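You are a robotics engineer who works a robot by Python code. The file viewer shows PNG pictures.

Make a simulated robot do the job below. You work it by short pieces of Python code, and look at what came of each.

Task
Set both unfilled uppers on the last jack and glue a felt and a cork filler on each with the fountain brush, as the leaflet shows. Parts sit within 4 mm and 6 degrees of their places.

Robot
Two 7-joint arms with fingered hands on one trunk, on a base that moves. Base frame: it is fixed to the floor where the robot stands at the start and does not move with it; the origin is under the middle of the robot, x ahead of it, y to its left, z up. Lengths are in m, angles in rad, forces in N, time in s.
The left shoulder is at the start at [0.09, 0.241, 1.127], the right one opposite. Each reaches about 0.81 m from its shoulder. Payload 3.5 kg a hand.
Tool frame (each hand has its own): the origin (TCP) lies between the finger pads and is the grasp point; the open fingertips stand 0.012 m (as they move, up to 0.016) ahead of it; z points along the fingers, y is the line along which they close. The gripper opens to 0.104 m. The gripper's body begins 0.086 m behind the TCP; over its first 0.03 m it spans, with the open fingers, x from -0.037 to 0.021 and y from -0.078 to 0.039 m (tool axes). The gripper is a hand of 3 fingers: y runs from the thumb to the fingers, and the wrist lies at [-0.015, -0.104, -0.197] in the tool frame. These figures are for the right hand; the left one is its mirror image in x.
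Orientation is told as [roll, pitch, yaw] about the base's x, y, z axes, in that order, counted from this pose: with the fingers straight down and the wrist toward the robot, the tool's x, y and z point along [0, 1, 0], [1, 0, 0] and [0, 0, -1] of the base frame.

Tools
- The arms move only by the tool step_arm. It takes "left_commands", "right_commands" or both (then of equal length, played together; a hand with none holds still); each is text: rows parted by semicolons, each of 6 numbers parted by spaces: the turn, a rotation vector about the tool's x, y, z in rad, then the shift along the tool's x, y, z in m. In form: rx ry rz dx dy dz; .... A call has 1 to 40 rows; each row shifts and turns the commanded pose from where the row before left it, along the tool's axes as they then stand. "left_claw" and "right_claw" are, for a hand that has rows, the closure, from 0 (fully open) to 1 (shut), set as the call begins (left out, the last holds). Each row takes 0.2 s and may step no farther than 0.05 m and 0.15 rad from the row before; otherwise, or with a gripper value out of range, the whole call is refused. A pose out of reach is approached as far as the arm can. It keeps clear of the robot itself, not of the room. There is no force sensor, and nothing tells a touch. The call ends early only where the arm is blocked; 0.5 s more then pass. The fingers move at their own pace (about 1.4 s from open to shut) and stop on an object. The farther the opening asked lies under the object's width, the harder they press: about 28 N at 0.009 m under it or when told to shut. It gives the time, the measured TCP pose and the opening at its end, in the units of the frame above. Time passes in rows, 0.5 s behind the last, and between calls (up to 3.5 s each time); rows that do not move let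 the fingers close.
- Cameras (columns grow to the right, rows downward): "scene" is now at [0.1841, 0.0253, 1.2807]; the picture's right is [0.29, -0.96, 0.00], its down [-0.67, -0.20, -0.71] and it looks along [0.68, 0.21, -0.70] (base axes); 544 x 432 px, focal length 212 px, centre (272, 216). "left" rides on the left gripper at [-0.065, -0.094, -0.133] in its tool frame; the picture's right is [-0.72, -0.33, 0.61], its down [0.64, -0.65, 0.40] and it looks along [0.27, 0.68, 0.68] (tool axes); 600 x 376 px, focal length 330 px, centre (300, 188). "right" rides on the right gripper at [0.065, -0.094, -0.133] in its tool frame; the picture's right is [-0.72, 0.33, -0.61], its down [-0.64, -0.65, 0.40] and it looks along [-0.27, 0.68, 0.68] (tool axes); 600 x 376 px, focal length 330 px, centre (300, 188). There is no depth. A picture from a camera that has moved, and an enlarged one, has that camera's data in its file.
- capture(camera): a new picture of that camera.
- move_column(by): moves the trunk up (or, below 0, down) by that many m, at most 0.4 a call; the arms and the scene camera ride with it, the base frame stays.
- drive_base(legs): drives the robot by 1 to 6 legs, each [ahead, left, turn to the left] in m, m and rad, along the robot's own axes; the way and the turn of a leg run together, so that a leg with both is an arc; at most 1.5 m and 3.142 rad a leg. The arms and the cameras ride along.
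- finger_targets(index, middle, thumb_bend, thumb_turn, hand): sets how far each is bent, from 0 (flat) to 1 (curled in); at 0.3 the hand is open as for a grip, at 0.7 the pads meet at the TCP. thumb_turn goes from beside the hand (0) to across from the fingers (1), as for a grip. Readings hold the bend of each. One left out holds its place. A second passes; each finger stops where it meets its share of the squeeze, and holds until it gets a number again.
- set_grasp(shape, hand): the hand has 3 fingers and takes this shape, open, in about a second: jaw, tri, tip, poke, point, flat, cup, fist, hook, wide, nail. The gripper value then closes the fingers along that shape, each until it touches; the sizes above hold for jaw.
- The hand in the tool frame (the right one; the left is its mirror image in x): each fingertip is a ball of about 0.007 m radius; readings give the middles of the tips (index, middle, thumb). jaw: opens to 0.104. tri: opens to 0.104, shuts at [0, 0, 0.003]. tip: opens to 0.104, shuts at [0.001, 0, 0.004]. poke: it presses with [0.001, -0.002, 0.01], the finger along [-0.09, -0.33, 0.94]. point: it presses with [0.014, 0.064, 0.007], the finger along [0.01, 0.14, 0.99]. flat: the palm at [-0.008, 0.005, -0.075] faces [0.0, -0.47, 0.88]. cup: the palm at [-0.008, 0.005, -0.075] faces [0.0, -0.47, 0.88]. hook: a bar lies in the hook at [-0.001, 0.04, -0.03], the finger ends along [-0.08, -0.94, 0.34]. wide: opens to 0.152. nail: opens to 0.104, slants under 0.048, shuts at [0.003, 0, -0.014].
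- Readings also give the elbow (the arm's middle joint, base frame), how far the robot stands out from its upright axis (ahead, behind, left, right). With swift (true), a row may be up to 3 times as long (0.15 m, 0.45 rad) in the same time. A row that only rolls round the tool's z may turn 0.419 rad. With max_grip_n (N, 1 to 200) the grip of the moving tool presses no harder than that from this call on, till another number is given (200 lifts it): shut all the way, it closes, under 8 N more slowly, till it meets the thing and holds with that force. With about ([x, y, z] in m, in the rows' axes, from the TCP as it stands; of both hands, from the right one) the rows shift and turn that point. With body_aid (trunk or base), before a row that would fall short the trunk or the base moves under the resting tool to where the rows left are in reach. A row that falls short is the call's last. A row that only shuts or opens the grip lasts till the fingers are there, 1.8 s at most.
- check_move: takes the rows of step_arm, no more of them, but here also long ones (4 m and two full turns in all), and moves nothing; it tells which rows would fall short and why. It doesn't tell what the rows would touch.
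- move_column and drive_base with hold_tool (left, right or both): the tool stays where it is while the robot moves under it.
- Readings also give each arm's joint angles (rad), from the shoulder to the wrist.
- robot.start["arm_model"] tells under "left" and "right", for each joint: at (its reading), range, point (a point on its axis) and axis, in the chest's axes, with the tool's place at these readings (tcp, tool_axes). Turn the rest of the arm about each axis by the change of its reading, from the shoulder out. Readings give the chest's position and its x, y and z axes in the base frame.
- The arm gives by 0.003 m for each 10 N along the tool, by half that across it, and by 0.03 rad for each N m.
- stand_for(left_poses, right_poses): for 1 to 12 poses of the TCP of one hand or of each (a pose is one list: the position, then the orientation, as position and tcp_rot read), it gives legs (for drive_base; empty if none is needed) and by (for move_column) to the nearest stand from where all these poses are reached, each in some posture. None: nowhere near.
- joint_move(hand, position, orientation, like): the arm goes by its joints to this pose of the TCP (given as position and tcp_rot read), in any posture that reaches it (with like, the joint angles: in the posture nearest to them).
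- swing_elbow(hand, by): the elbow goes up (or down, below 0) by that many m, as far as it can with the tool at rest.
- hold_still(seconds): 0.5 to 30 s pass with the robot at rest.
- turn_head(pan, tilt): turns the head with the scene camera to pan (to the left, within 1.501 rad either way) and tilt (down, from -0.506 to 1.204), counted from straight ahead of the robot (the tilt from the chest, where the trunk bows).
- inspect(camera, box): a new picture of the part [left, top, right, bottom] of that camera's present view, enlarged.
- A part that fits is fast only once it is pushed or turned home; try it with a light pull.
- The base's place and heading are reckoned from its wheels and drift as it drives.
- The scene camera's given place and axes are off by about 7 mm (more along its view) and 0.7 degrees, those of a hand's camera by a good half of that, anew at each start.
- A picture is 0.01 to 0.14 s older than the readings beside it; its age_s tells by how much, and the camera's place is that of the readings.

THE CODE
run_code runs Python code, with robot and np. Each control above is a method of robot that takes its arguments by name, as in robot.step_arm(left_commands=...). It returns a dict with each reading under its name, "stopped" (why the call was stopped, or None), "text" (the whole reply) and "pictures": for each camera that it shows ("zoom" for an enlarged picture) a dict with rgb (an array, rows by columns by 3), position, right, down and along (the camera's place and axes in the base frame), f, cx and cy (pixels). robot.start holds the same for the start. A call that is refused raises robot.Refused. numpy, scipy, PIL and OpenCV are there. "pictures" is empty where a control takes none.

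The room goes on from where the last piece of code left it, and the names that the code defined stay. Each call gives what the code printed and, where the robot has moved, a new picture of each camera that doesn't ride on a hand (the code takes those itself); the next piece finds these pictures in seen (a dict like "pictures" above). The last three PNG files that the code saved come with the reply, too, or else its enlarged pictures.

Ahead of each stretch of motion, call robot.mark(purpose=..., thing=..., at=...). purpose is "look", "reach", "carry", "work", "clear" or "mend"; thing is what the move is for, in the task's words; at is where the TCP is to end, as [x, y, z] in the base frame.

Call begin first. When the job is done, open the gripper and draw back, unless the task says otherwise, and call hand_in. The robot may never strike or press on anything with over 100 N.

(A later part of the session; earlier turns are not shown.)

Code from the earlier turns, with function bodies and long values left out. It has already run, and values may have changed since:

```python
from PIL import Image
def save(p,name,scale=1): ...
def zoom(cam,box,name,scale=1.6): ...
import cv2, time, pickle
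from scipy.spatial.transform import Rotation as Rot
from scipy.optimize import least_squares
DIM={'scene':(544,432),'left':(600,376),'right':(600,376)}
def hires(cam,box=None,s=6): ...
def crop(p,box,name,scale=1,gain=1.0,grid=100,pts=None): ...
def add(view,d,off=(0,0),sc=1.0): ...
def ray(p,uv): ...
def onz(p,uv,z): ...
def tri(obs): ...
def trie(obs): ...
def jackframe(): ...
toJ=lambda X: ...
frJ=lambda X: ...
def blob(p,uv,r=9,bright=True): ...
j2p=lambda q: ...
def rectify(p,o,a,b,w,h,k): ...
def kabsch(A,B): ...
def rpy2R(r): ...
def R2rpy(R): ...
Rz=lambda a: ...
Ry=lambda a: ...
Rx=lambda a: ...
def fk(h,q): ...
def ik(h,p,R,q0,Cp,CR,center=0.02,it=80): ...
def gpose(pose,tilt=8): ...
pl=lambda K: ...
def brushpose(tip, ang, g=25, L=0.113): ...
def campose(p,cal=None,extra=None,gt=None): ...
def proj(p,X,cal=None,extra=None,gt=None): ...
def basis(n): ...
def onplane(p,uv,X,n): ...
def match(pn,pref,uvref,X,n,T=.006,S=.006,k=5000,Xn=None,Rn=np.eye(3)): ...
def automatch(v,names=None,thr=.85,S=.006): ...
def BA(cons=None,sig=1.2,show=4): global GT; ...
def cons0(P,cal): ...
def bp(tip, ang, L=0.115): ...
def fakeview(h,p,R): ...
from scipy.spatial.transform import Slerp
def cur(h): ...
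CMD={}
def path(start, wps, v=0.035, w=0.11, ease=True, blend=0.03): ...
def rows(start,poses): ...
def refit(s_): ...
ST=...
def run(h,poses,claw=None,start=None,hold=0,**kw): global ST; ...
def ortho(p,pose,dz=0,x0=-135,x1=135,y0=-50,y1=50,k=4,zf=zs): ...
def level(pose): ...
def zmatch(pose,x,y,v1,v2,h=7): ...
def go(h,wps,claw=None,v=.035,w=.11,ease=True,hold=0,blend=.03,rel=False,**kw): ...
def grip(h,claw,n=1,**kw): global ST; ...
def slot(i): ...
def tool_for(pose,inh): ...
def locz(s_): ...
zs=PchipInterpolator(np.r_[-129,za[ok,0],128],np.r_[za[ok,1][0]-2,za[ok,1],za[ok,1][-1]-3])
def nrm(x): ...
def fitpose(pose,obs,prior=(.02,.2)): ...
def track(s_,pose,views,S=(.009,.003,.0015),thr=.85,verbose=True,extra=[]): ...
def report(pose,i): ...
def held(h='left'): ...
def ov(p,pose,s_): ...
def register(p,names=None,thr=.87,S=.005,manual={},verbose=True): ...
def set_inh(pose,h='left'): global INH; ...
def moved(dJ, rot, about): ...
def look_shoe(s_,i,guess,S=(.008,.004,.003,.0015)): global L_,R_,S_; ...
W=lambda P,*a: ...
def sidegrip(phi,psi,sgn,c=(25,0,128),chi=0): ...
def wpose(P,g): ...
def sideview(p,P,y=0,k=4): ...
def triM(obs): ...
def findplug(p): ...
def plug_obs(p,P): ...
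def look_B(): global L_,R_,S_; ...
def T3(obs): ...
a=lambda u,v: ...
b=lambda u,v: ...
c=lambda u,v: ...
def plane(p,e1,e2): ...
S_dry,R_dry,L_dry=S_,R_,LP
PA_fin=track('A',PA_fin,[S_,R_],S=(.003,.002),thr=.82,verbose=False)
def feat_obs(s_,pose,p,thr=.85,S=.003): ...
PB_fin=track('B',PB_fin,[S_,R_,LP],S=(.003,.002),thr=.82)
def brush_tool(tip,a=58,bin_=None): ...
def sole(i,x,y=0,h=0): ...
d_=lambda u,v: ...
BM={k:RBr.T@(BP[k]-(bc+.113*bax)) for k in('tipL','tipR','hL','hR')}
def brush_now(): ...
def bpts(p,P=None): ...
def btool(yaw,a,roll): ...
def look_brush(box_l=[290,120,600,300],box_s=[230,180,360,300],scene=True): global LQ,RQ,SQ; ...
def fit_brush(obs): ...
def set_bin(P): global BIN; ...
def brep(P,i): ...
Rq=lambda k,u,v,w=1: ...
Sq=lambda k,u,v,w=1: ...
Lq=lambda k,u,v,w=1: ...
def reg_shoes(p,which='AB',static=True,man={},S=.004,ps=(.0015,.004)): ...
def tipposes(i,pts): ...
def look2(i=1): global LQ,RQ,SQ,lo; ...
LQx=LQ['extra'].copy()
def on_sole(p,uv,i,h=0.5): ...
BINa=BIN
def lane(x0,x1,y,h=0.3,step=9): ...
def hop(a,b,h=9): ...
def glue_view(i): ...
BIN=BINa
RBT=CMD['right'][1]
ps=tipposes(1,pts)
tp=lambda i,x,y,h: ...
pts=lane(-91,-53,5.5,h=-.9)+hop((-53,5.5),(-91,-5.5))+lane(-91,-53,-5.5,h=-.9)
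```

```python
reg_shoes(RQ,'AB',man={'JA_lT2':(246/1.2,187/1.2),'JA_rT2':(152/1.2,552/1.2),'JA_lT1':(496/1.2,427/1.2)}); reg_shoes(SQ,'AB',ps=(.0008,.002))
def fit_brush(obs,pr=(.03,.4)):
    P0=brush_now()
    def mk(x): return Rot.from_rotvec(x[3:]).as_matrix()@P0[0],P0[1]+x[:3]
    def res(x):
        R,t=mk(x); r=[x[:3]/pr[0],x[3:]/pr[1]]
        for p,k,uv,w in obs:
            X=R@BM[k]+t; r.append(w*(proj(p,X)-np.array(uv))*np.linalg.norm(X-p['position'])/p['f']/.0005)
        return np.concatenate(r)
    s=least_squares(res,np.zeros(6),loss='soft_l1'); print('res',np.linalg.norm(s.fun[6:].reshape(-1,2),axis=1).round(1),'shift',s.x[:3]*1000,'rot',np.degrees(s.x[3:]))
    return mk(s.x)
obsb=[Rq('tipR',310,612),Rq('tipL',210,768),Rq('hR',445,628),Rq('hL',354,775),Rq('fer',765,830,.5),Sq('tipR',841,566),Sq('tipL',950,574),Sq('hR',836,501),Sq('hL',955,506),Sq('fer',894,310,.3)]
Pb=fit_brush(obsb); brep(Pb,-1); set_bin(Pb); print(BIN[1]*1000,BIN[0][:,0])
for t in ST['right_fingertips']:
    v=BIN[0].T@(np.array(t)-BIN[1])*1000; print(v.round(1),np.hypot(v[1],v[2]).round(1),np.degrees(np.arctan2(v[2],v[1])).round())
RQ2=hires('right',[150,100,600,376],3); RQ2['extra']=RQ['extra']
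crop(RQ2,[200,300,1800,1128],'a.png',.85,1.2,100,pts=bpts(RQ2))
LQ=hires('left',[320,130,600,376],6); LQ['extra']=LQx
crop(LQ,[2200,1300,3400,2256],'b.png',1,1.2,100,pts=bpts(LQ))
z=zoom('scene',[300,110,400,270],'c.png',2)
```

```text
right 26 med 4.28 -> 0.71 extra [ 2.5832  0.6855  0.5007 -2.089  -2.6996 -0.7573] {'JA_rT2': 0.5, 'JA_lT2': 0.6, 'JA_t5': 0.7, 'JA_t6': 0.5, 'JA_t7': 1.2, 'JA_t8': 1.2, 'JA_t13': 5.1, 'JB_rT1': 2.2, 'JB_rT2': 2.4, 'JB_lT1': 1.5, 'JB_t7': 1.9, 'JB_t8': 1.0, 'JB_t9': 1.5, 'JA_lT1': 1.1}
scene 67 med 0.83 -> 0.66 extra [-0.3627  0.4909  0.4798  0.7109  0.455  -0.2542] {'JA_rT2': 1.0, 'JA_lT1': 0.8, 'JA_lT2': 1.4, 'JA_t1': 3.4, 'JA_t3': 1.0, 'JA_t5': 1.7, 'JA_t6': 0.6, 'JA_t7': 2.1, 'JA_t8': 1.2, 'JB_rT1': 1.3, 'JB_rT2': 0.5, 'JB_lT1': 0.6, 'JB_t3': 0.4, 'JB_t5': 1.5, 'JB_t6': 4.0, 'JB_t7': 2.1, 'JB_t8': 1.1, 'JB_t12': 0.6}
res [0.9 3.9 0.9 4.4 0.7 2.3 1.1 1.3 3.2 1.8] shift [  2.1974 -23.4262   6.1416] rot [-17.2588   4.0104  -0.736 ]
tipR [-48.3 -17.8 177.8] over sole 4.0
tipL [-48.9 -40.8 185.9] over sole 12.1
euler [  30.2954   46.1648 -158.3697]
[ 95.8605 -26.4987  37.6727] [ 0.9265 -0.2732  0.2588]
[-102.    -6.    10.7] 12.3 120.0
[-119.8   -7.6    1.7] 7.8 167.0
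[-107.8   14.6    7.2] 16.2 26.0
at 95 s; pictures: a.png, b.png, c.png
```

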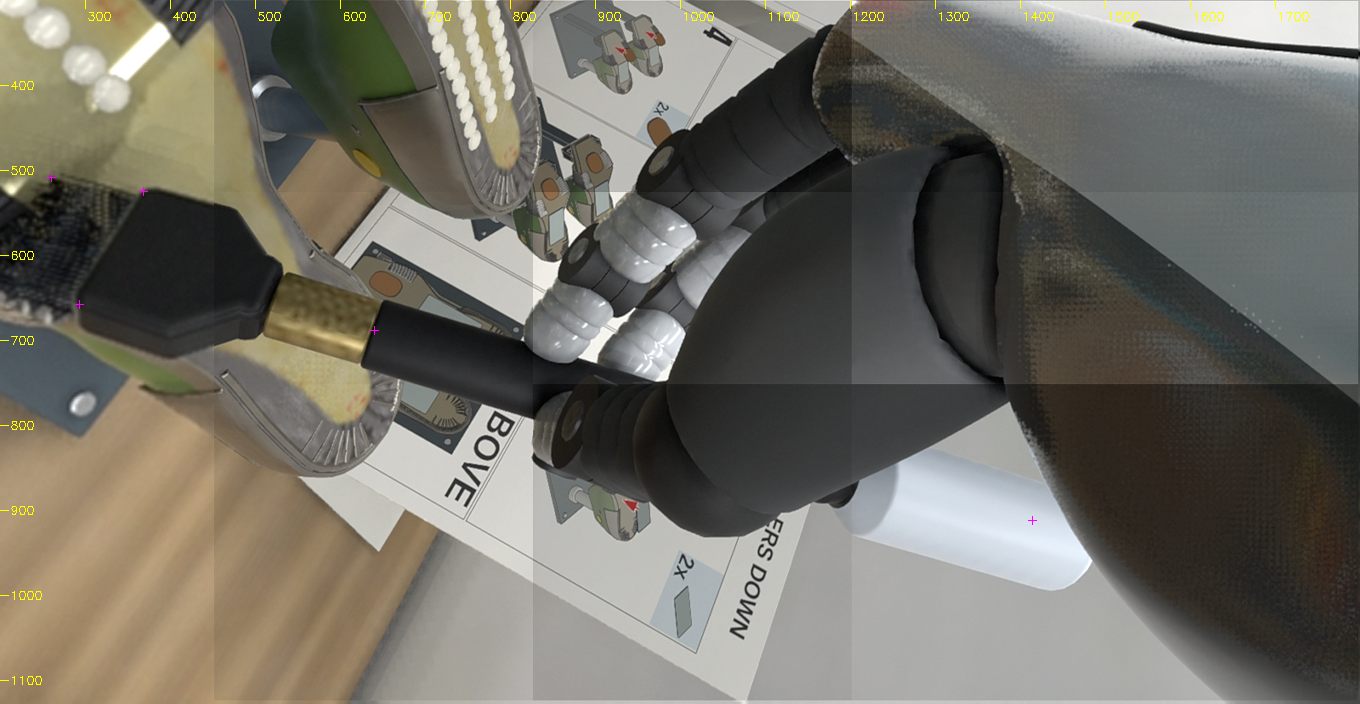

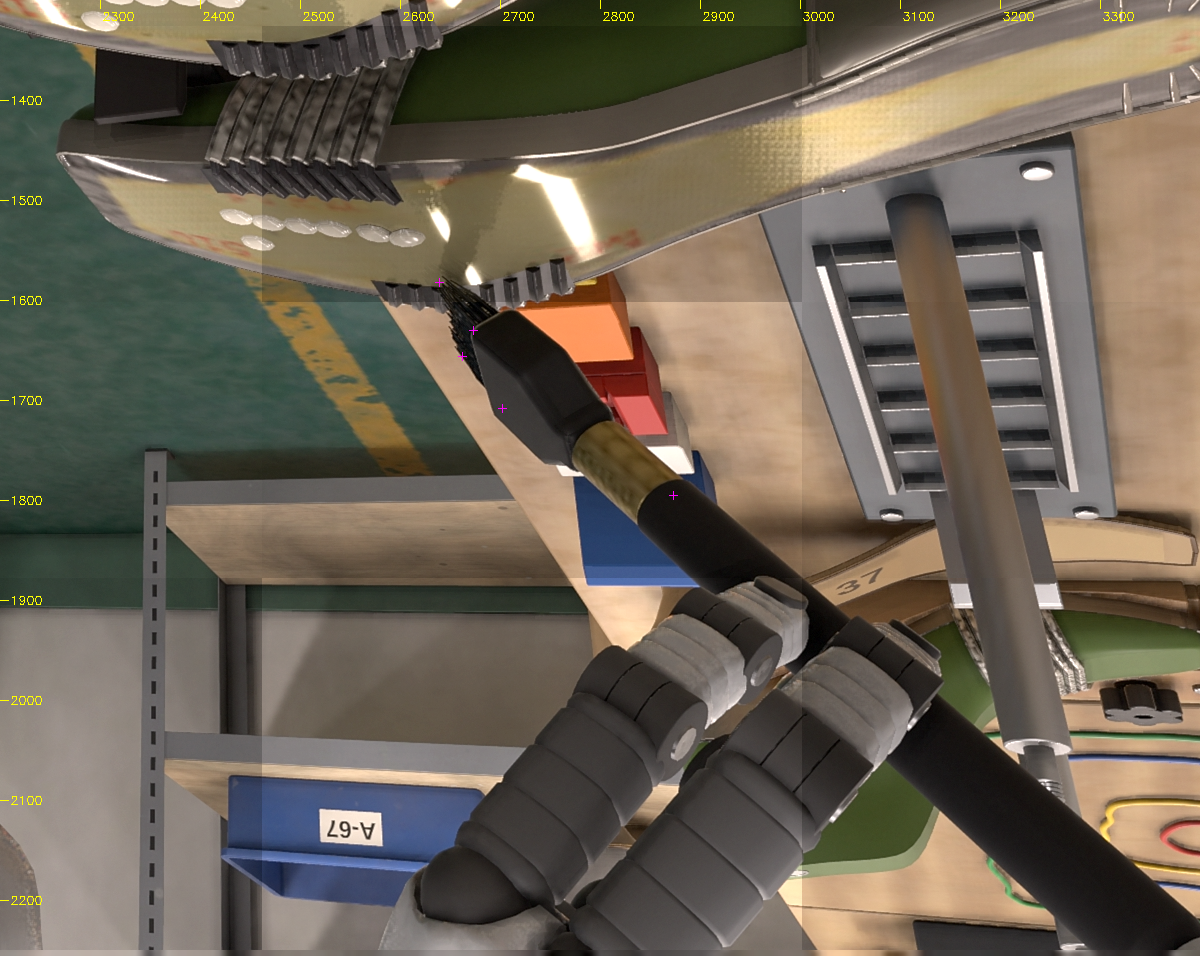

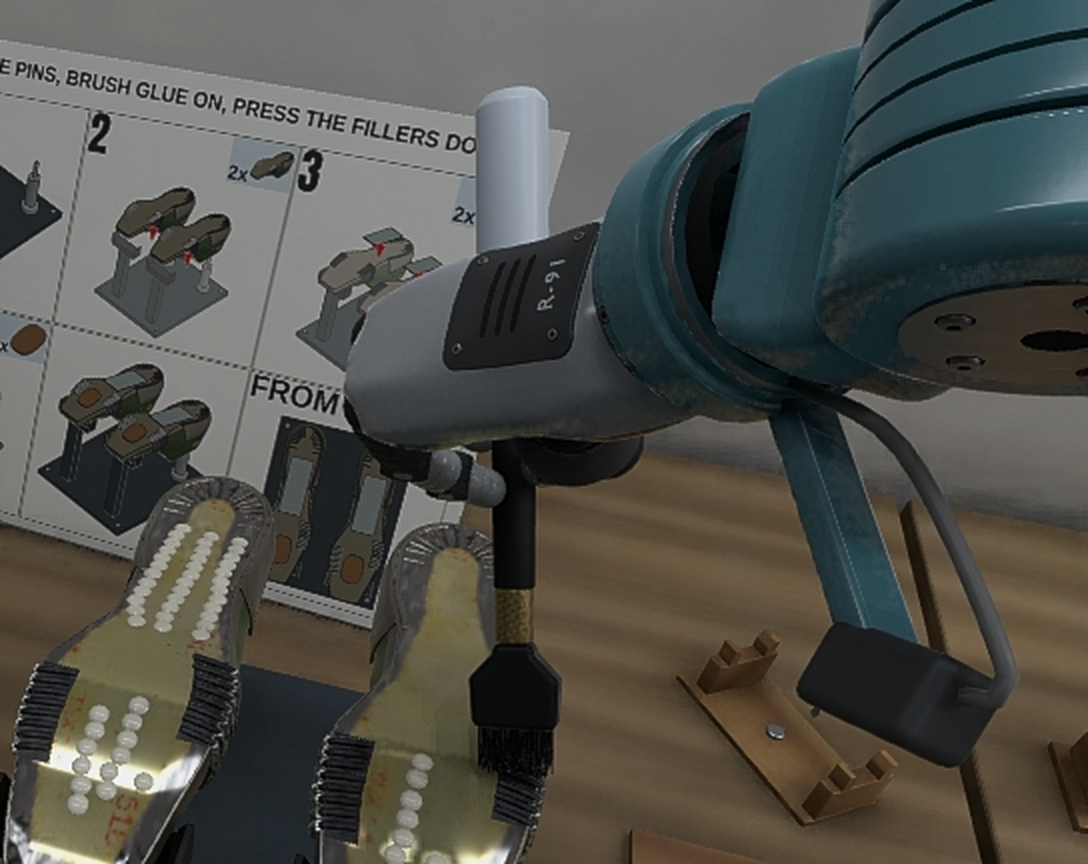

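```python
import time
look2(-1)
```

```text
tipR [-48.3 -17.8 177.8] over sole 4.0
tipL [-48.9 -40.8 185.9] over sole 12.1
euler [  30.2954   46.1648 -158.3697]
at 95 s; pictures: a.png, b.png, c.png
```

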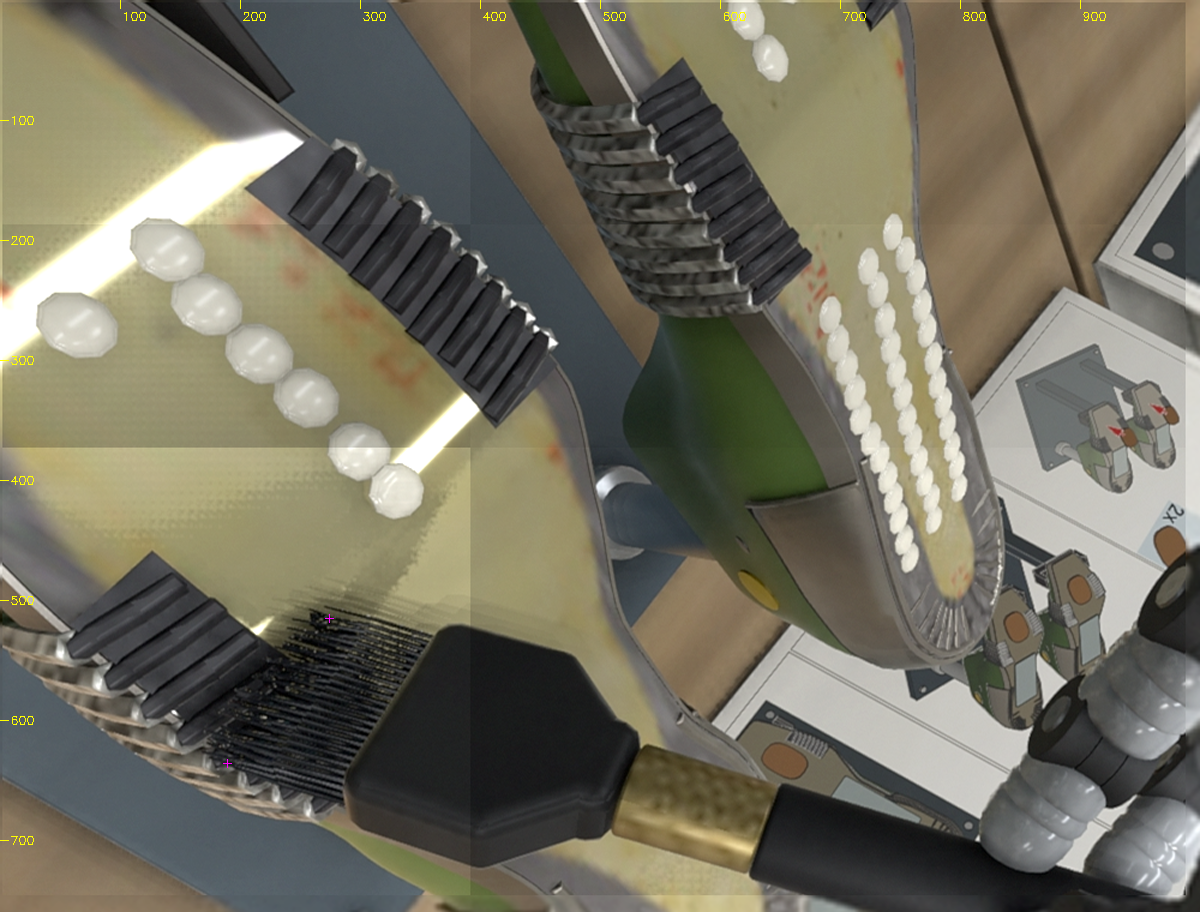

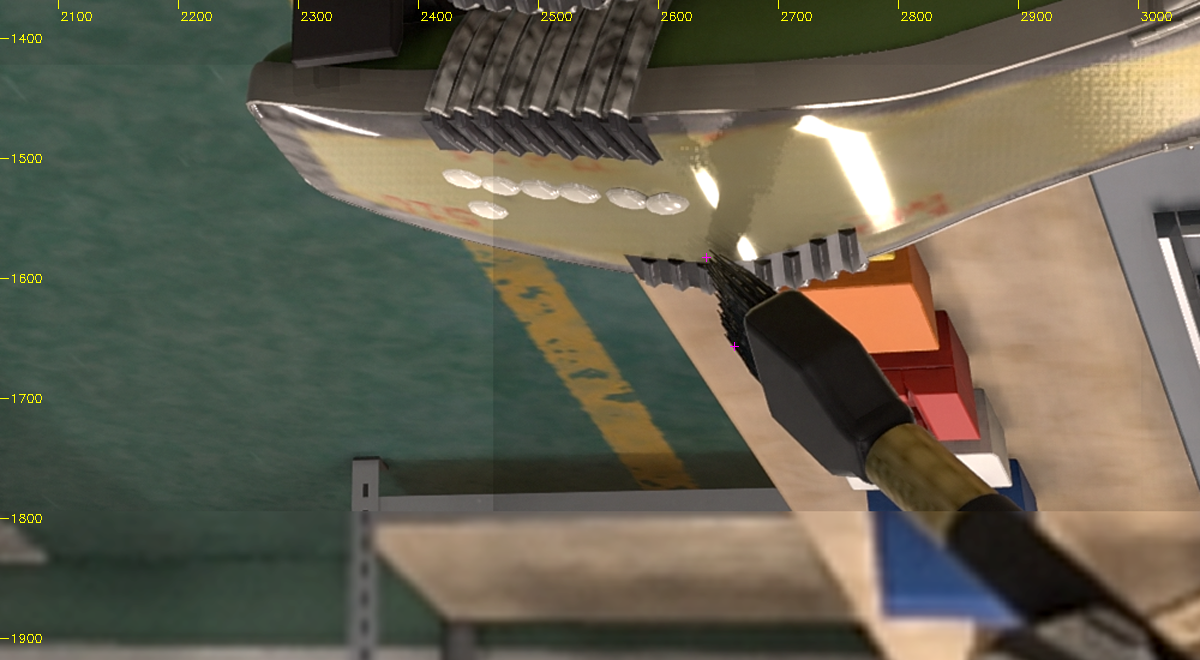

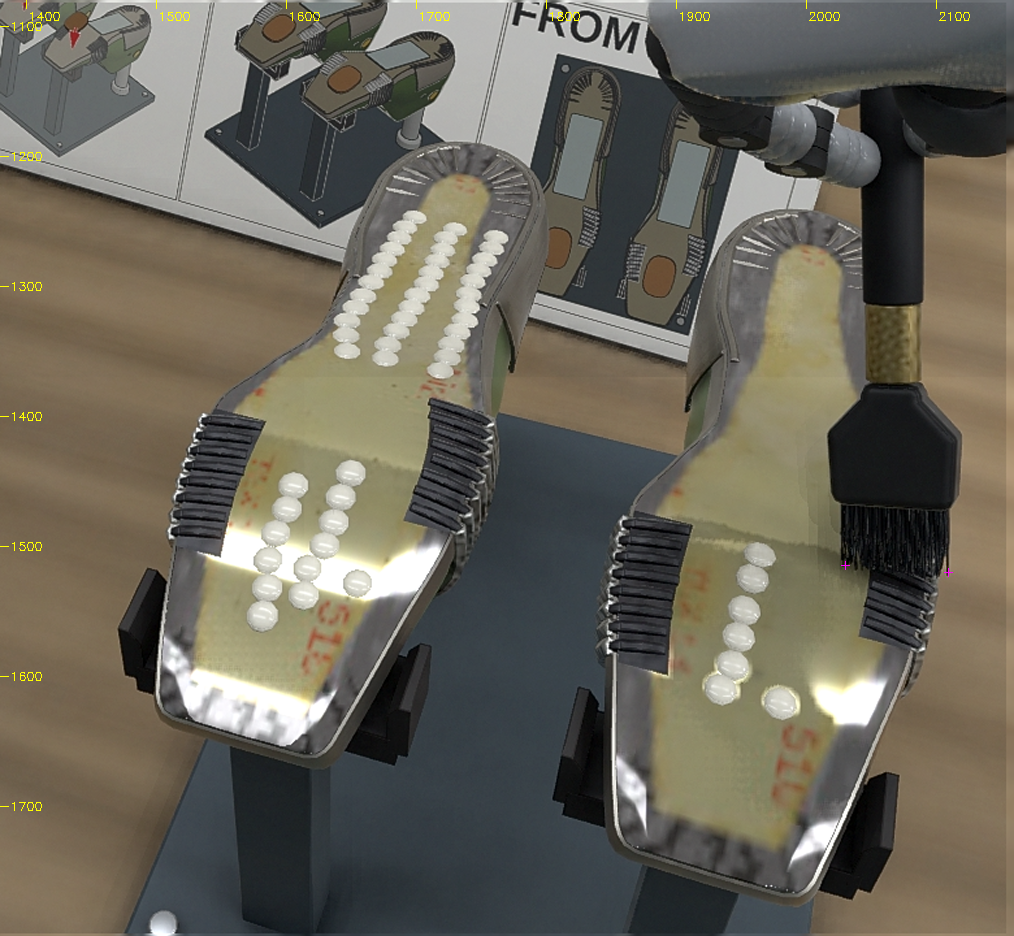

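```python
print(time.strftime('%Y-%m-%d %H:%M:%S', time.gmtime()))
p,R=cur('right')
out=[]
Vs={}
for cam,half in(('right',90),('left',45),('scene',35)):
    b=robot.capture(camera=cam)['pictures'][cam]
    uv=proj(b,p); W,H=DIM[cam]; print(cam,uv)
    box=[max(0,uv[0]-half),max(0,uv[1]-half),min(W,uv[0]+half),min(H,uv[1]+half)]
    V=hires(cam,box,6); Vs[cam]=V
    if cam=='left': V['extra']=LQx
    if cam=='scene': V['extra']=S_dry['extra']
    tips=[proj(V,p+R@np.array(t)) for t in ST['right_fingertips']]
    B=brush_now(); rod=[proj(V,B[1]+B[0][:,0]*s) for s in np.arange(-.15,-.06,.01)]
    crop(V,np.array(box)*6,{'right':'a.png','left':'b.png','scene':'c.png'}[cam],1000/(half*12),1.3,100,pts=tips+rod)
```

```text
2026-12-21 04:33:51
Traceback (most recent call last):
  File "code74", line 8, in <module>
    uv=proj(b,p); W,H=DIM[cam]; print(cam,uv)
  File "code19", line 15, in proj
    o,R=campose(p,cal,extra,gt); q=(np.asarray(X)-o)@R
        ~~~~~~~^^^^^^^^^^^^^^^^
  File "code19", line 7, in campose
    c=(CAL if cal is None else cal)[p['cam']]+(p.get('extra',np.zeros(6)) if extra is None else extra)
                                    ~^^^^^^^
KeyError: 'cam'
at 95 s; pictures: none, as the robot has not moved
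```

```python
p,R=cur('right')
Vs={}
for cam,half in(('right',90),('left',45),('scene',35)):
    b=dict(robot.capture(camera=cam)['pictures'][cam]); b['cam']=cam
    uv=proj(b,p); W,H=DIM[cam]; print(cam,uv)
    box=[max(0,uv[0]-half),max(0,uv[1]-half),min(W,uv[0]+half),min(H,uv[1]+half)]
    V=hires(cam,box,6); Vs[cam]=V
    if cam=='left': V['extra']=LQx
    if cam=='scene': V['extra']=S_dry['extra']
    tips=[proj(V,p+R@np.array(t)) for t in ST['right_fingertips']]
    B=brush_now(); rod=[proj(V,B[1]+B[0][:,0]*s) for s in np.arange(-.15,-.06,.01)]
    crop(V,np.array(box)*6,{'right':'a.png','left':'b.png','scene':'c.png'}[cam],1000/(half*12),1.3,100,pts=tips+rod)
```

```text
right [295.0973 247.6073]
left [499.657  328.8879]
scene [343.1919 197.9413]
at 95 s; pictures: a.png, b.png, c.png
```

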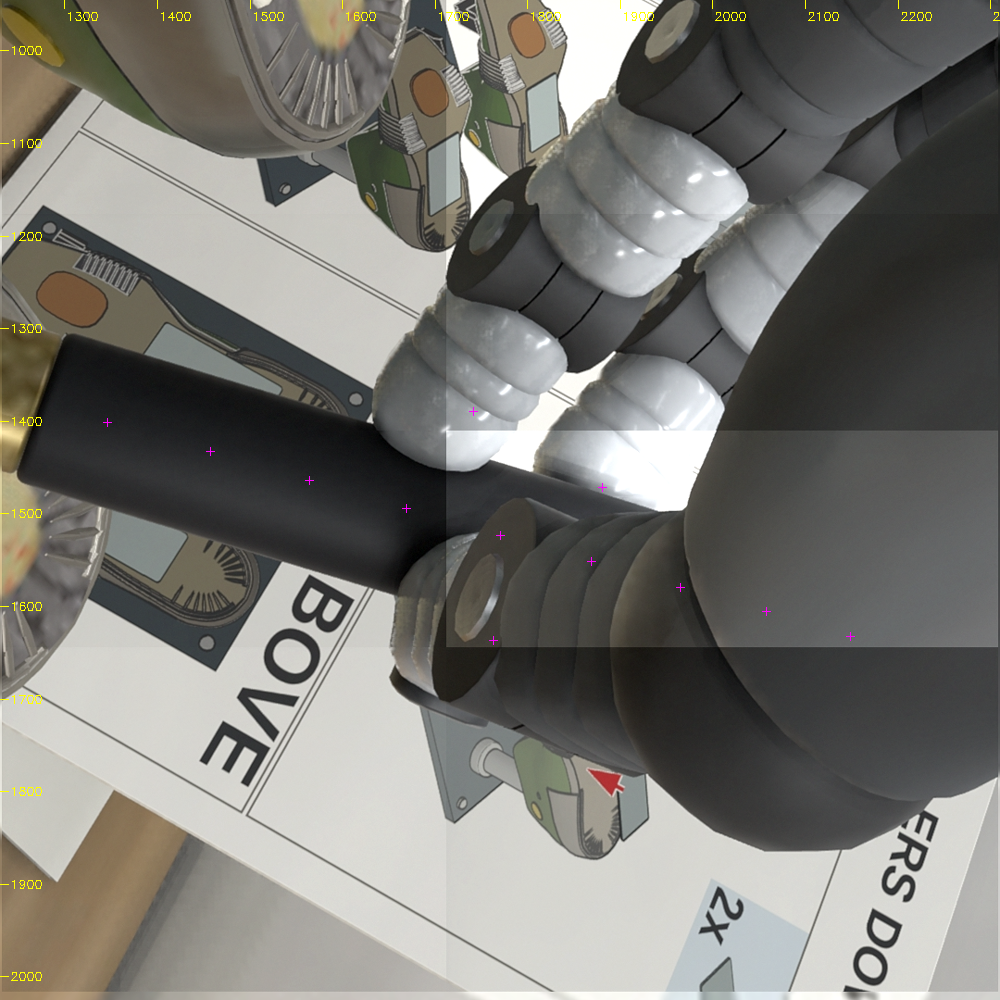

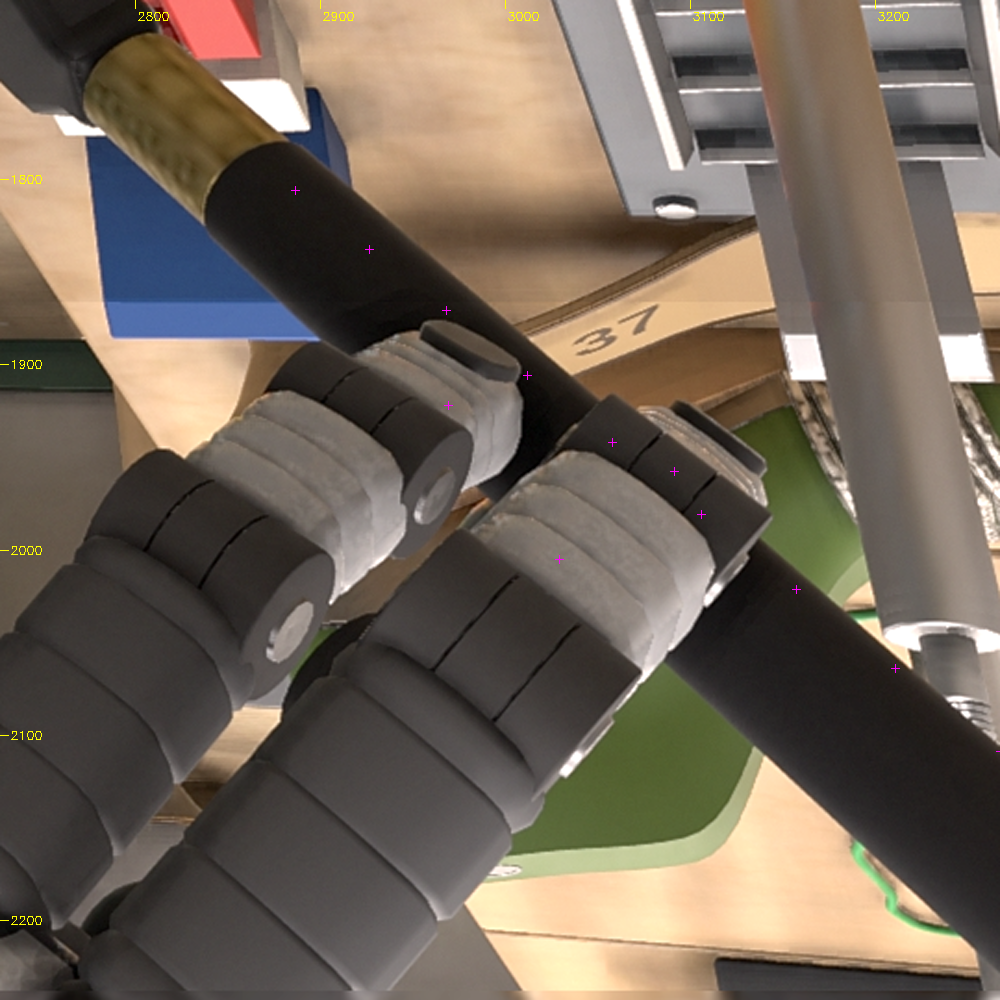

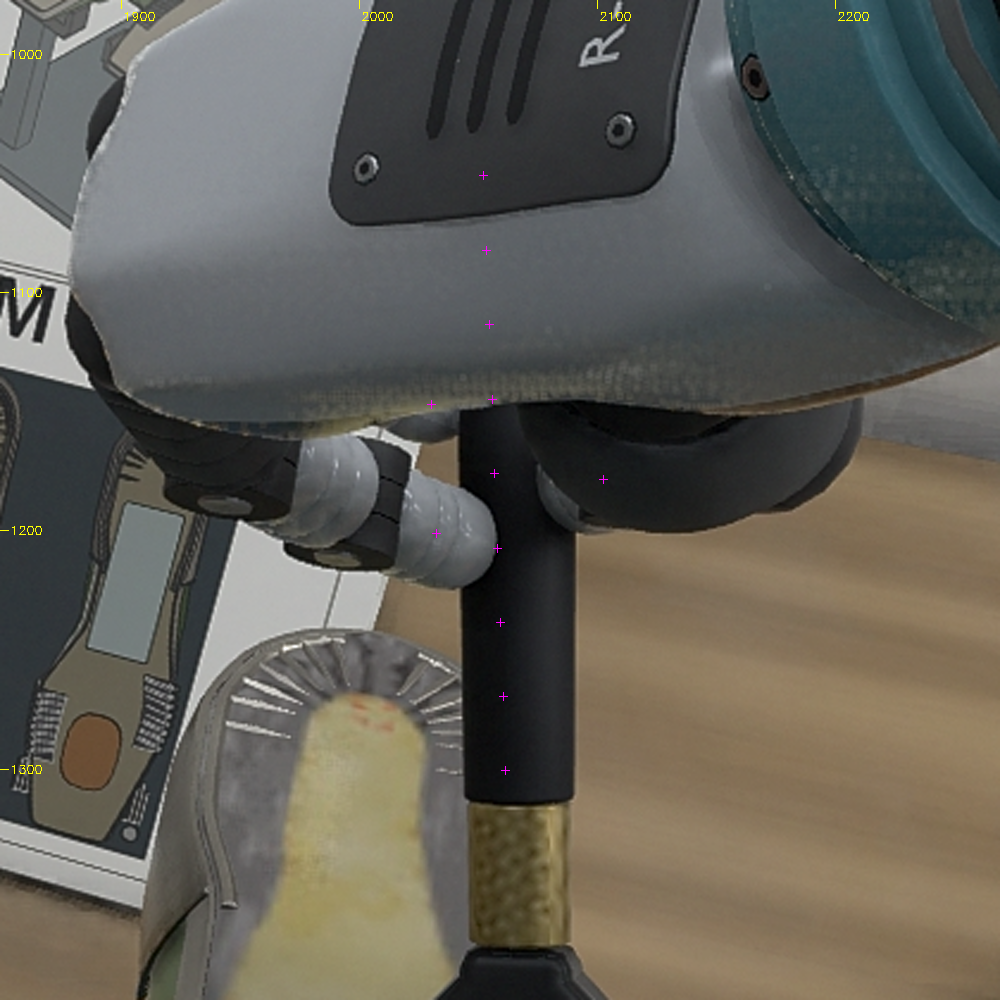

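```python
p,R=cur('right'); tips=np.array(ST['right_fingertips']); mid=(tips[1]+tips[2])/2
uvL=proj(LQ,brush_now()[1]); lo=np.array([int(uvL[0]-600),int(uvL[1]-250)])
crop(RQ,[150,470,700,760],'a.png',2.2,1.6,50,pts=bpts(RQ))
crop(LQ,[2600,1550,2950,1880],'b.png',3,1.6,50,pts=bpts(LQ))
crop(SQ,[1980,1280,2160,1560],'c.png',3.6,1.6,20,pts=bpts(SQ))
print([np.round(x) for x in bpts(RQ)],[np.round(x) for x in bpts(LQ)],[np.round(x) for x in bpts(SQ)])
print(RQ.get('extra'),LQx,S_dry['extra'])
print(R2rpy(RBT),R2rpy(R))
```

```text
[array([189., 637.]), array([274., 515.]), array([309., 666.]), array([383., 532.]), array([1422.,  916.]), array([653., 695.])] [array([2663., 1657.]), array([2640., 1583.]), array([2703., 1708.]), array([2674., 1630.]), array([3937., 2642.]), array([2873., 1795.])] [array([2109., 1521.]), array([2030., 1515.]), array([2110., 1469.]), array([2025., 1466.]), array([2042.,  777.]), array([2062., 1312.])]
None [-0.0001  0.0011 -0.0005 -0.0002  0.0008 -0.0001] [-0.0002  0.0003  0.0005  0.0006  0.0002  0.    ]
[-0.66   0.149  1.343] [-0.653  0.144  1.346]
at 95 s; pictures: a.png, b.png, c.png
```

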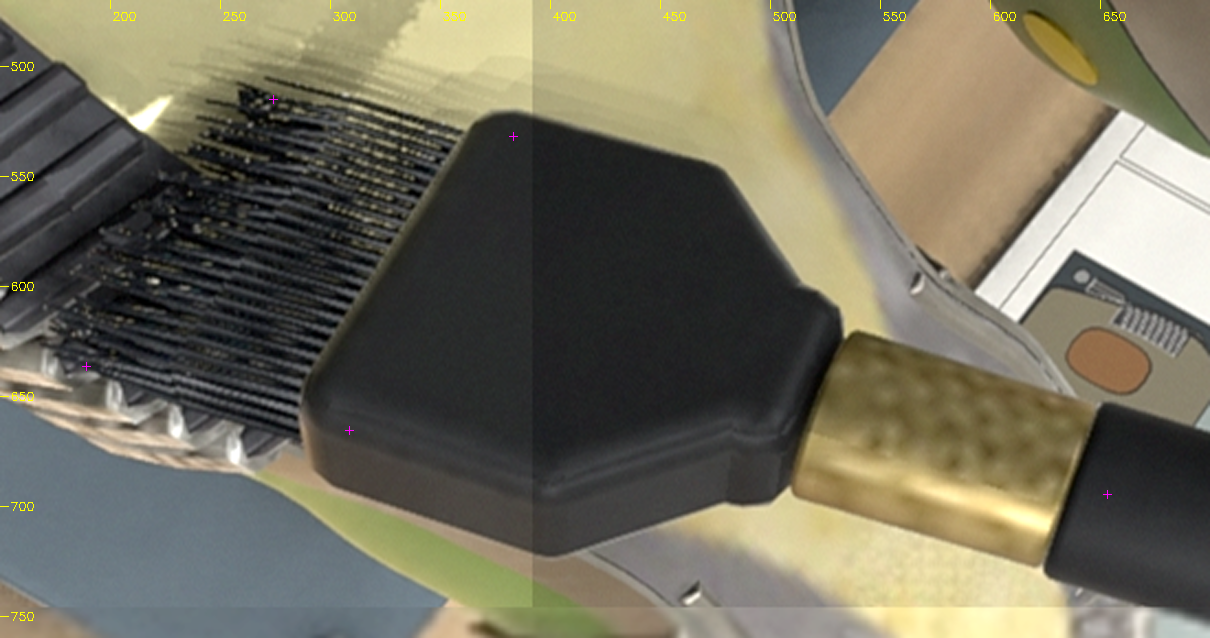

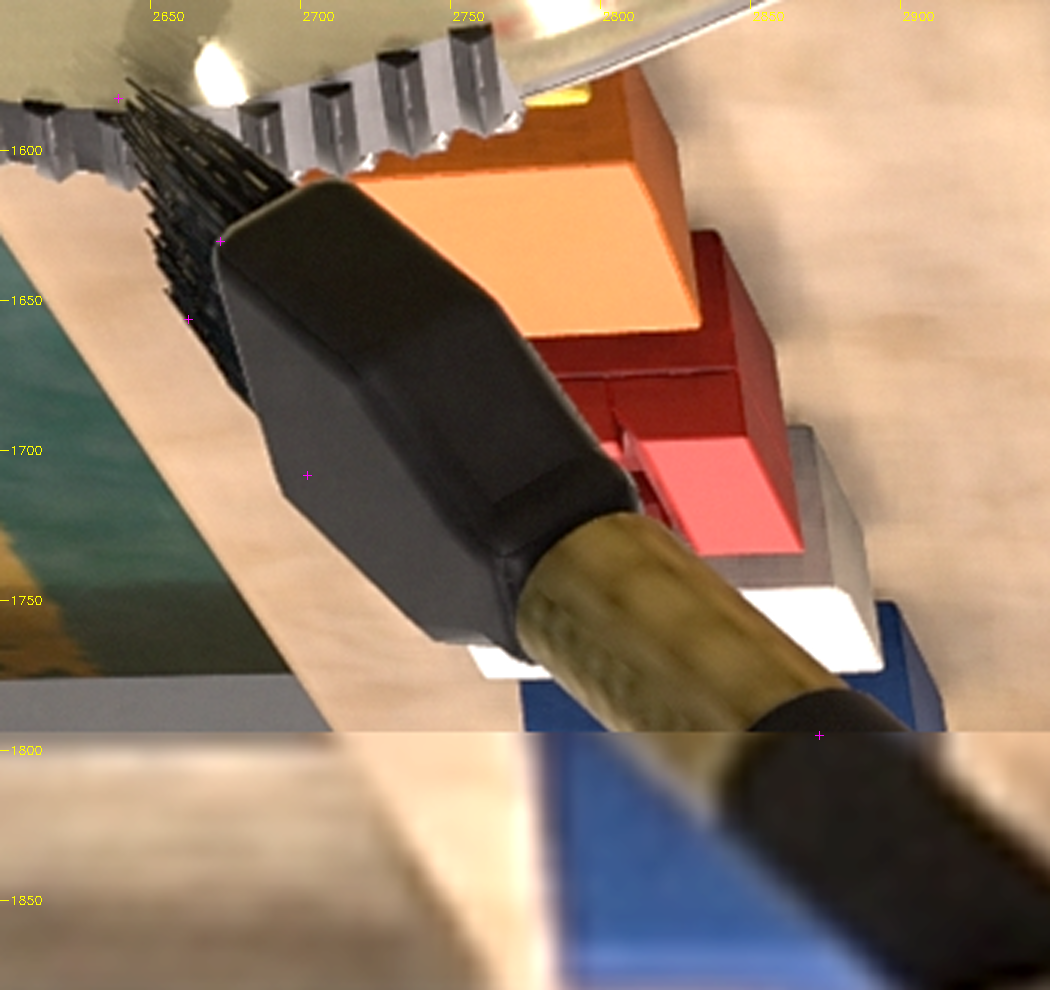

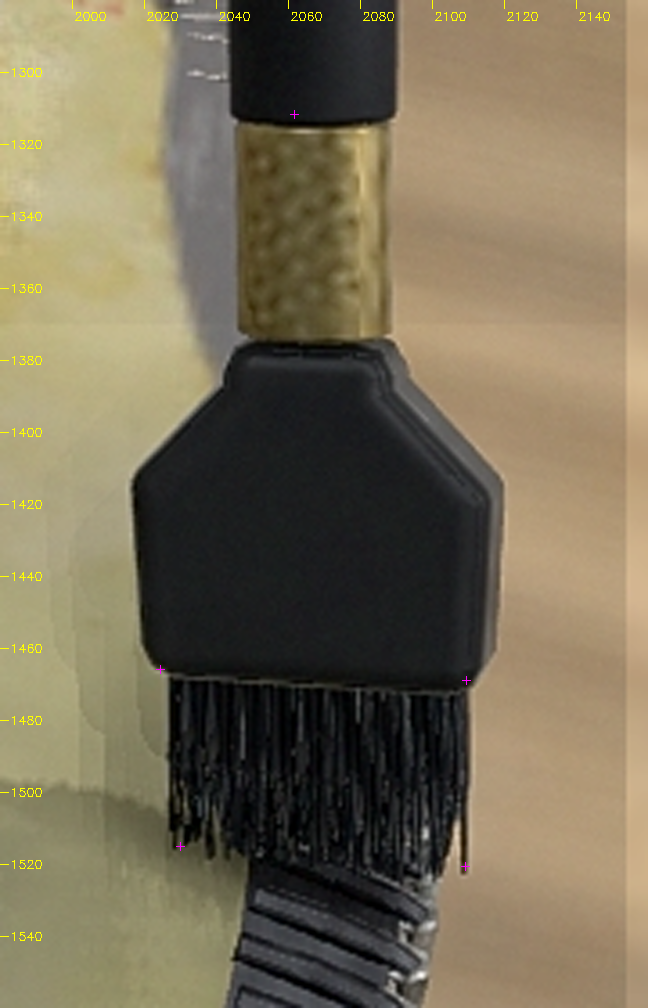

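```python
def fit_brush2(obs,axobs,pr=(.03,.4)):
    P0=brush_now(); p,R=cur('right')
    def mk(x): return Rot.from_rotvec(x[3:6]).as_matrix()@P0[0],P0[1]+x[:3]
    def pj(v,X,x):
        return proj(v,X-x[6:9]) if v['cam']=='right' else proj(v,X)
    def res(x):
        Rb,t=mk(x); r=[x[:3]/pr[0],x[3:6]/pr[1],x[6:9]/.0015]
        for v,k,uv,w in obs:
            X=Rb@BM[k]+t; r.append(w*(pj(v,X,x)-np.array(uv))*np.linalg.norm(X-v['position'])/v['f']/.0005)
        for v,uv,w in axobs:
            a=pj(v,t-Rb[:,0]*.05,x); b=pj(v,t-Rb[:,0]*.13,x); d=(b-a)/np.linalg.norm(b-a)
            r.append([w*np.cross(np.r_[d,0],np.r_[np.array(uv)-a,0])[2]*np.linalg.norm(t-Rb[:,0]*.1-v['position'])/v['f']/.0005])
        return np.concatenate(r)
    s=least_squares(res,np.zeros(9),loss='soft_l1',x_scale=.001); print('res',s.fun[9:].round(1),'shift',s.x[:3]*1000,'rot',np.degrees(s.x[3:6]),'cam',s.x[6:]*1000)
    return mk(s.x)
obs=[(RQ,'tipL',(174,624),.7),(RQ,'tipR',(262,510),.7),(RQ,'hL',(291,653),1),(RQ,'hR',(370,524),1),(RQ,'fer',(640,692),.7),
     (LQ,'tipR',(2641,1580),.7),(LQ,'hR',(2674,1631),1),(LQ,'hL',(2696,1712),.7),(LQ,'fer',(2861,1799),.7),
     (SQ,'tipR',(2028,1515),.7),(SQ,'tipL',(2109,1521),.7),(SQ,'hR',(2023,1465),1),(SQ,'hL',(2110,1469),1),(SQ,'fer',(2067,1312),.7)]
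ax=[(Vs['left'],(3267,2168),1),(Vs['scene'],(2067.5,1160),1),(Vs['right'],(1230+385/.926,945+508/.926),1)]
Pb=fit_brush2(obs,ax); brep(Pb,-1); BINb=BIN; set_bin(Pb); print(BIN)
d=BIN[0][:,0]; print('axis at the pinch', (BIN[1]+d*((mid-BIN[1])@d))*1000, mid*1000)
for a in(52,56):
    t,Rn=brush_tool(sole(-1,-91,-5,3),a); print(a,t,R2rpy(Rn),'turn',np.degrees(Rot.from_matrix(Rn@R.T).as_rotvec()),'wrist',t+Rn@[-0.015,-0.104,-0.197],'cam',t+Rn@[0.065,-0.094,-0.133])
    q=np.array(ST['right_joint angles']); Cp=np.array(ST['chest position']); CR=np.array(ST['chest axes']).T
    for x in(-91,-54,-9,30,72):
        t,Rn=brush_tool(sole(-1,x,0,0),a); q,e,m=ik('right',t,Rn,q,Cp,CR); print(x,t,q.round(2),round(e,4),round(m,2))
```

```text
res [-0.5  0.   0.9 -0.3 -0.7  0.1  0.7  0.4  0.2 -0.1  0.3  0.5 -0.2  0.2  0.1 -1.   1.1  2.9  0.3 -0.7 -0.7  0.7  1.   0.3 -0.5  1.9 -0.   0.2  0.1
  0.8  0.1] shift [-0.0186  0.4622 -0.2013] rot [ 0.1563 -3.073  -2.0743] cam [1.3825 0.1081 1.8004]
tipR [-47.7 -17.4 177.7] over sole 3.9
tipL [-49.6 -40.3 185.6] over sole 11.8
euler [  31.6303   49.1073 -159.4579]
(array([[ 0.9247, -0.2198,  0.3107],
       [-0.2372, -0.9713,  0.0191],
       [ 0.2976, -0.0913, -0.9503]]), array([ 0.096 , -0.026 ,  0.0377]))
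axis at the pinch [-9.4163  1.024   3.7657] [-9.35  1.2   3.7 ]
52 [0.6704 0.1913 1.1217] [-0.5804 -0.2     1.4162] turn [20.1405  0.3917  4.0995] wrist [0.5551 0.0713 1.2705] cam [0.5281 0.105  1.1771]
-91 [0.6706 0.1963 1.1186] [ 1.56  0.67 -1.28  2.33  0.91 -1.09  0.2 ] 0.0 0.18
-54 [0.7075 0.1953 1.1248] [ 1.53  0.65 -1.23  2.19  0.98 -1.05  0.06] 0.0 0.32
-9 [0.7525 0.194  1.1214] [ 1.48  0.6  -1.19  2.01  1.03 -1.   -0.11] 0.0 0.5
30 [0.7916 0.1929 1.1122] [ 1.44  0.55 -1.15  1.85  1.07 -0.96 -0.27] 0.0 0.66
72 [0.8338 0.1916 1.1026] [ 1.41  0.48 -1.11  1.66  1.12 -0.93 -0.45] 0.0 0.86
56 [0.6641 0.1914 1.1257] [-0.6511 -0.2088  1.4306] turn [19.9066 -3.5614  4.8001] wrist [0.5387 0.0717 1.2663] cam [0.5183 0.1052 1.1711]
-91 [0.6643 0.1964 1.1226] [ 1.56  0.67 -1.29  2.39  0.81 -1.11  0.24] 0.0 0.12
-54 [0.7012 0.1954 1.1288] [ 1.52  0.65 -1.24  2.25  0.88 -1.06  0.1 ] 0.0 0.26
-9 [0.7463 0.1941 1.1254] [ 1.47  0.62 -1.19  2.08  0.94 -1.   -0.07] 0.0 0.43
30 [0.7854 0.193  1.1162] [ 1.42  0.57 -1.15  1.92  0.98 -0.96 -0.23] 0.0 0.59
72 [0.8275 0.1918 1.1066] [ 1.39  0.51 -1.11  1.74  1.03 -0.91 -0.4 ] 0.0 0.78
at 95 s; pictures: none, as the robot has not moved
```

```python
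RBT_old=RBT; _,RBT=brush_tool(sole(-1,-80,-6,3),52)
B=brush_now(); p0,R0=cur('right')
tipw=[B[1],B[1]+[-.004,.004,.007],sole(-1,-68,-12,13),sole(-1,-78,-7,8),sole(-1,-81,-6.5,4.5),sole(-1,-81,-6.5,3.5)]
sl=Slerp([0,1],Rot.from_matrix([R0,RBT])); fr=[0,.15,.5,.85,1,1]
poses=[(t-sl(f).as_matrix()@BIN[1],sl(f).as_matrix()) for t,f in zip(tipw,fr)][1:]
print([round(float(np.linalg.norm(poses[k][0]-([ (p0,R0)]+poses)[k][0])),3) for k in range(len(poses))])
robot.mark(purpose='work',thing='brush glue on the right upper',at=poses[-1][0].tolist())
run('right',poses,start=cur('right'))
look2(-1)
```

```text
[0.009, 0.016, 0.012, 0.006, 0.001]
t 96.3 stopped None pos [0.6803 0.188  1.1236] err mm [-0.0048 -1.5232 -1.0148] rot err deg [-0.0963 -0.2491  0.2205] open 0.0
 tips [[0.0067, 0.005, 0.0043], [-0.0111, 0.0025, 0.0028], [-0.0005, -0.0041, 0.0026]] q [1.667, 0.709, -1.374, 2.304, 0.948, -0.995, 0.213] chest [0.2772, 0.209, 1.2292]
tipR [-80.6   3.8 173.5] over sole 2.7
tipL [-80.8 -20.6 173.1] over sole 2.3
euler [   0.1498   52.2507 -179.6613]
at 97 s; pictures: scene, a.png, b.png, c.png
```

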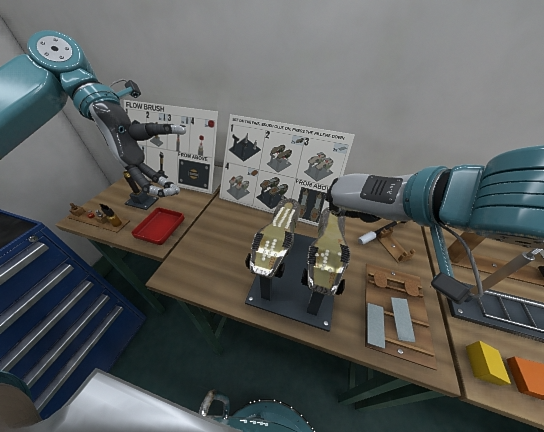

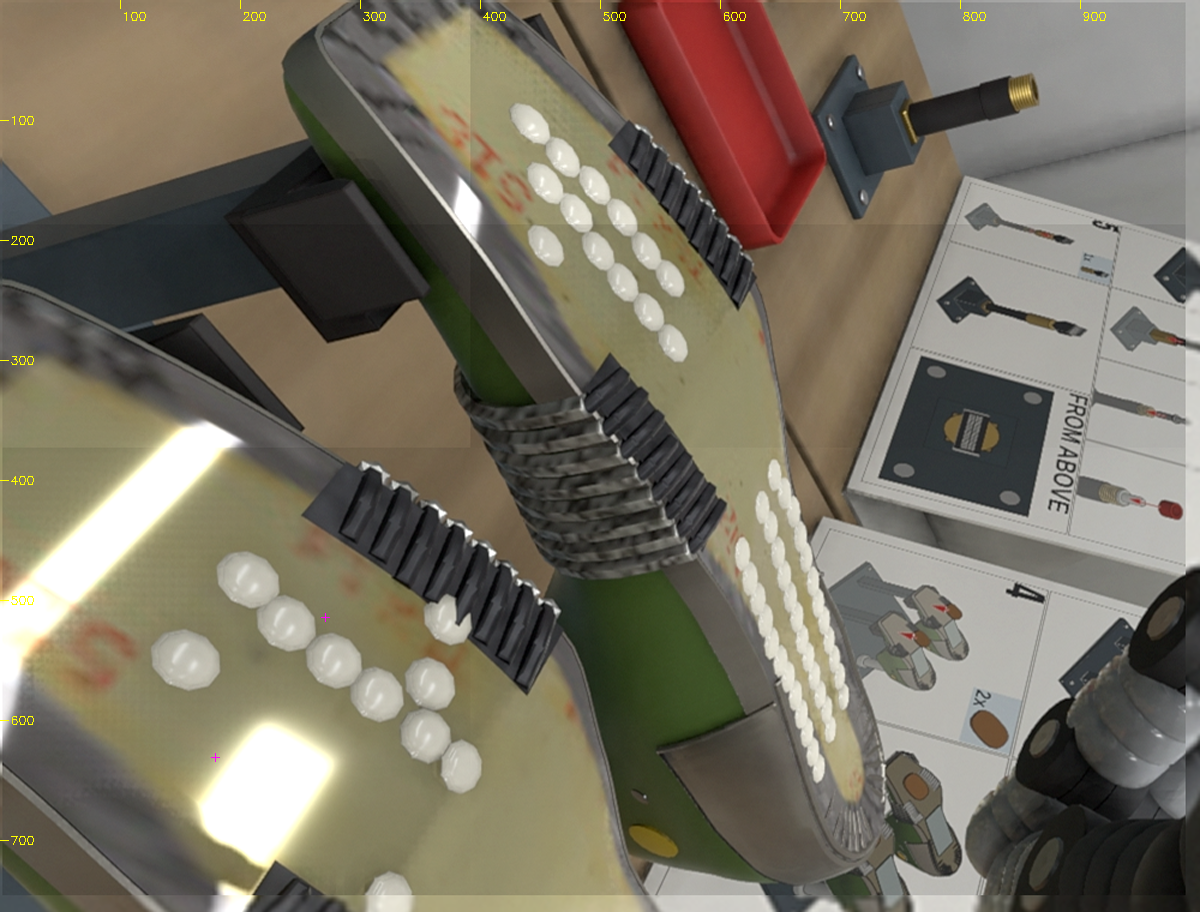

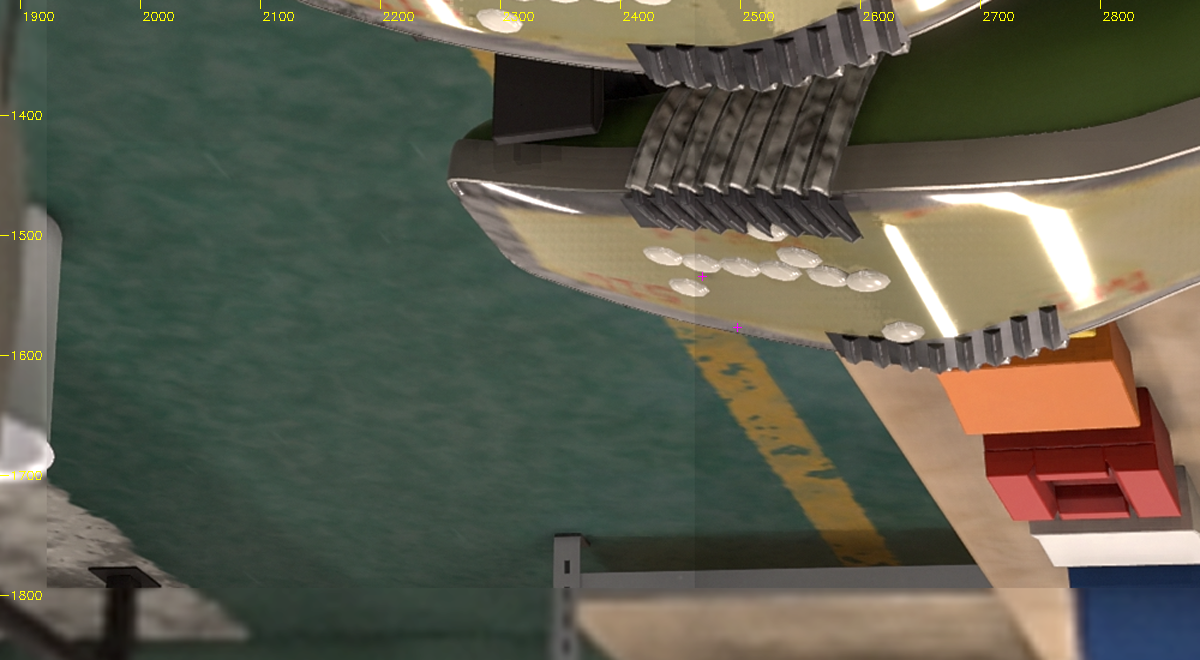

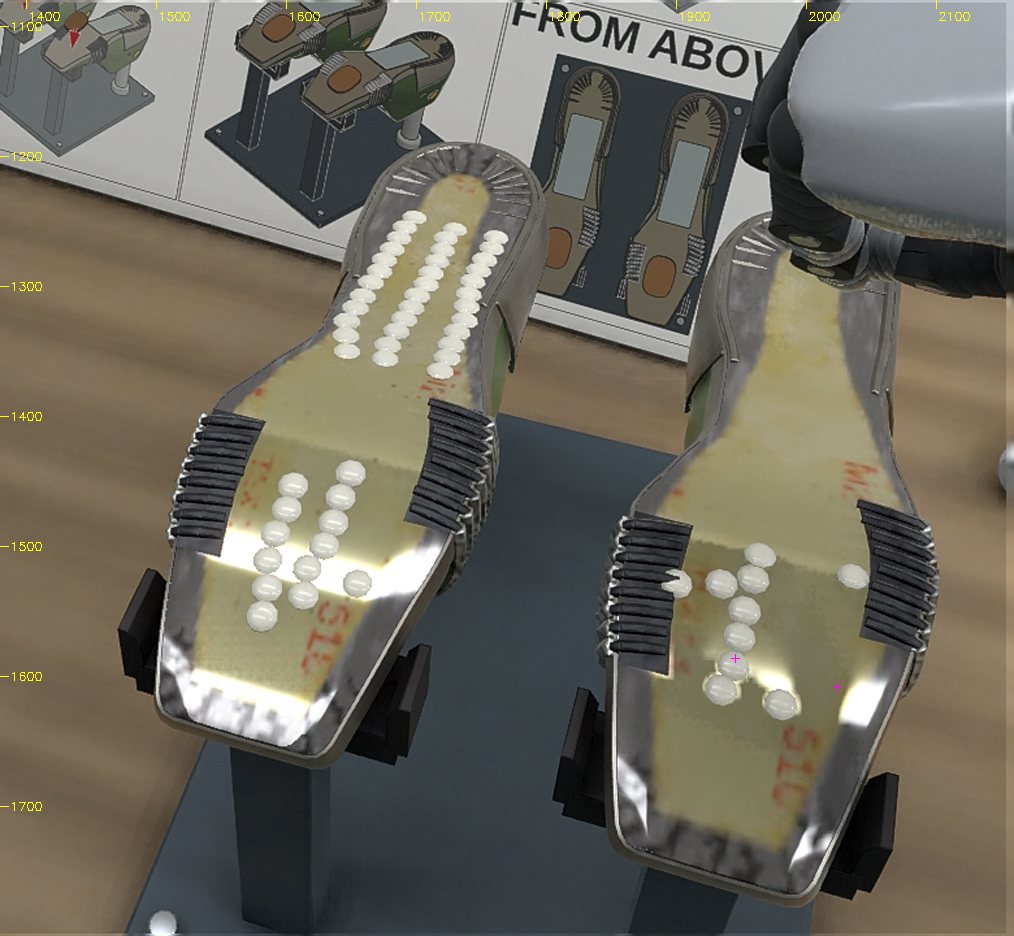

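```python
SF=hires('scene',[230,170,480,380],6); SF['extra']=S_dry['extra']
crop(SF,[1900,1150,2750,2250],'a.png',1.1,1.3,100)
LF=hires('left',[300,100,600,376],6); LF['extra']=LQx
crop(LF,[1800,600,3600,2256],'b.png',.7,1.2,200)
RF=hires('right',None,3)
crop(RF,[0,0,1800,1128],'c.png',.7,1.2,200)
```

```text
at 97 s; pictures: a.png, b.png, c.png
```

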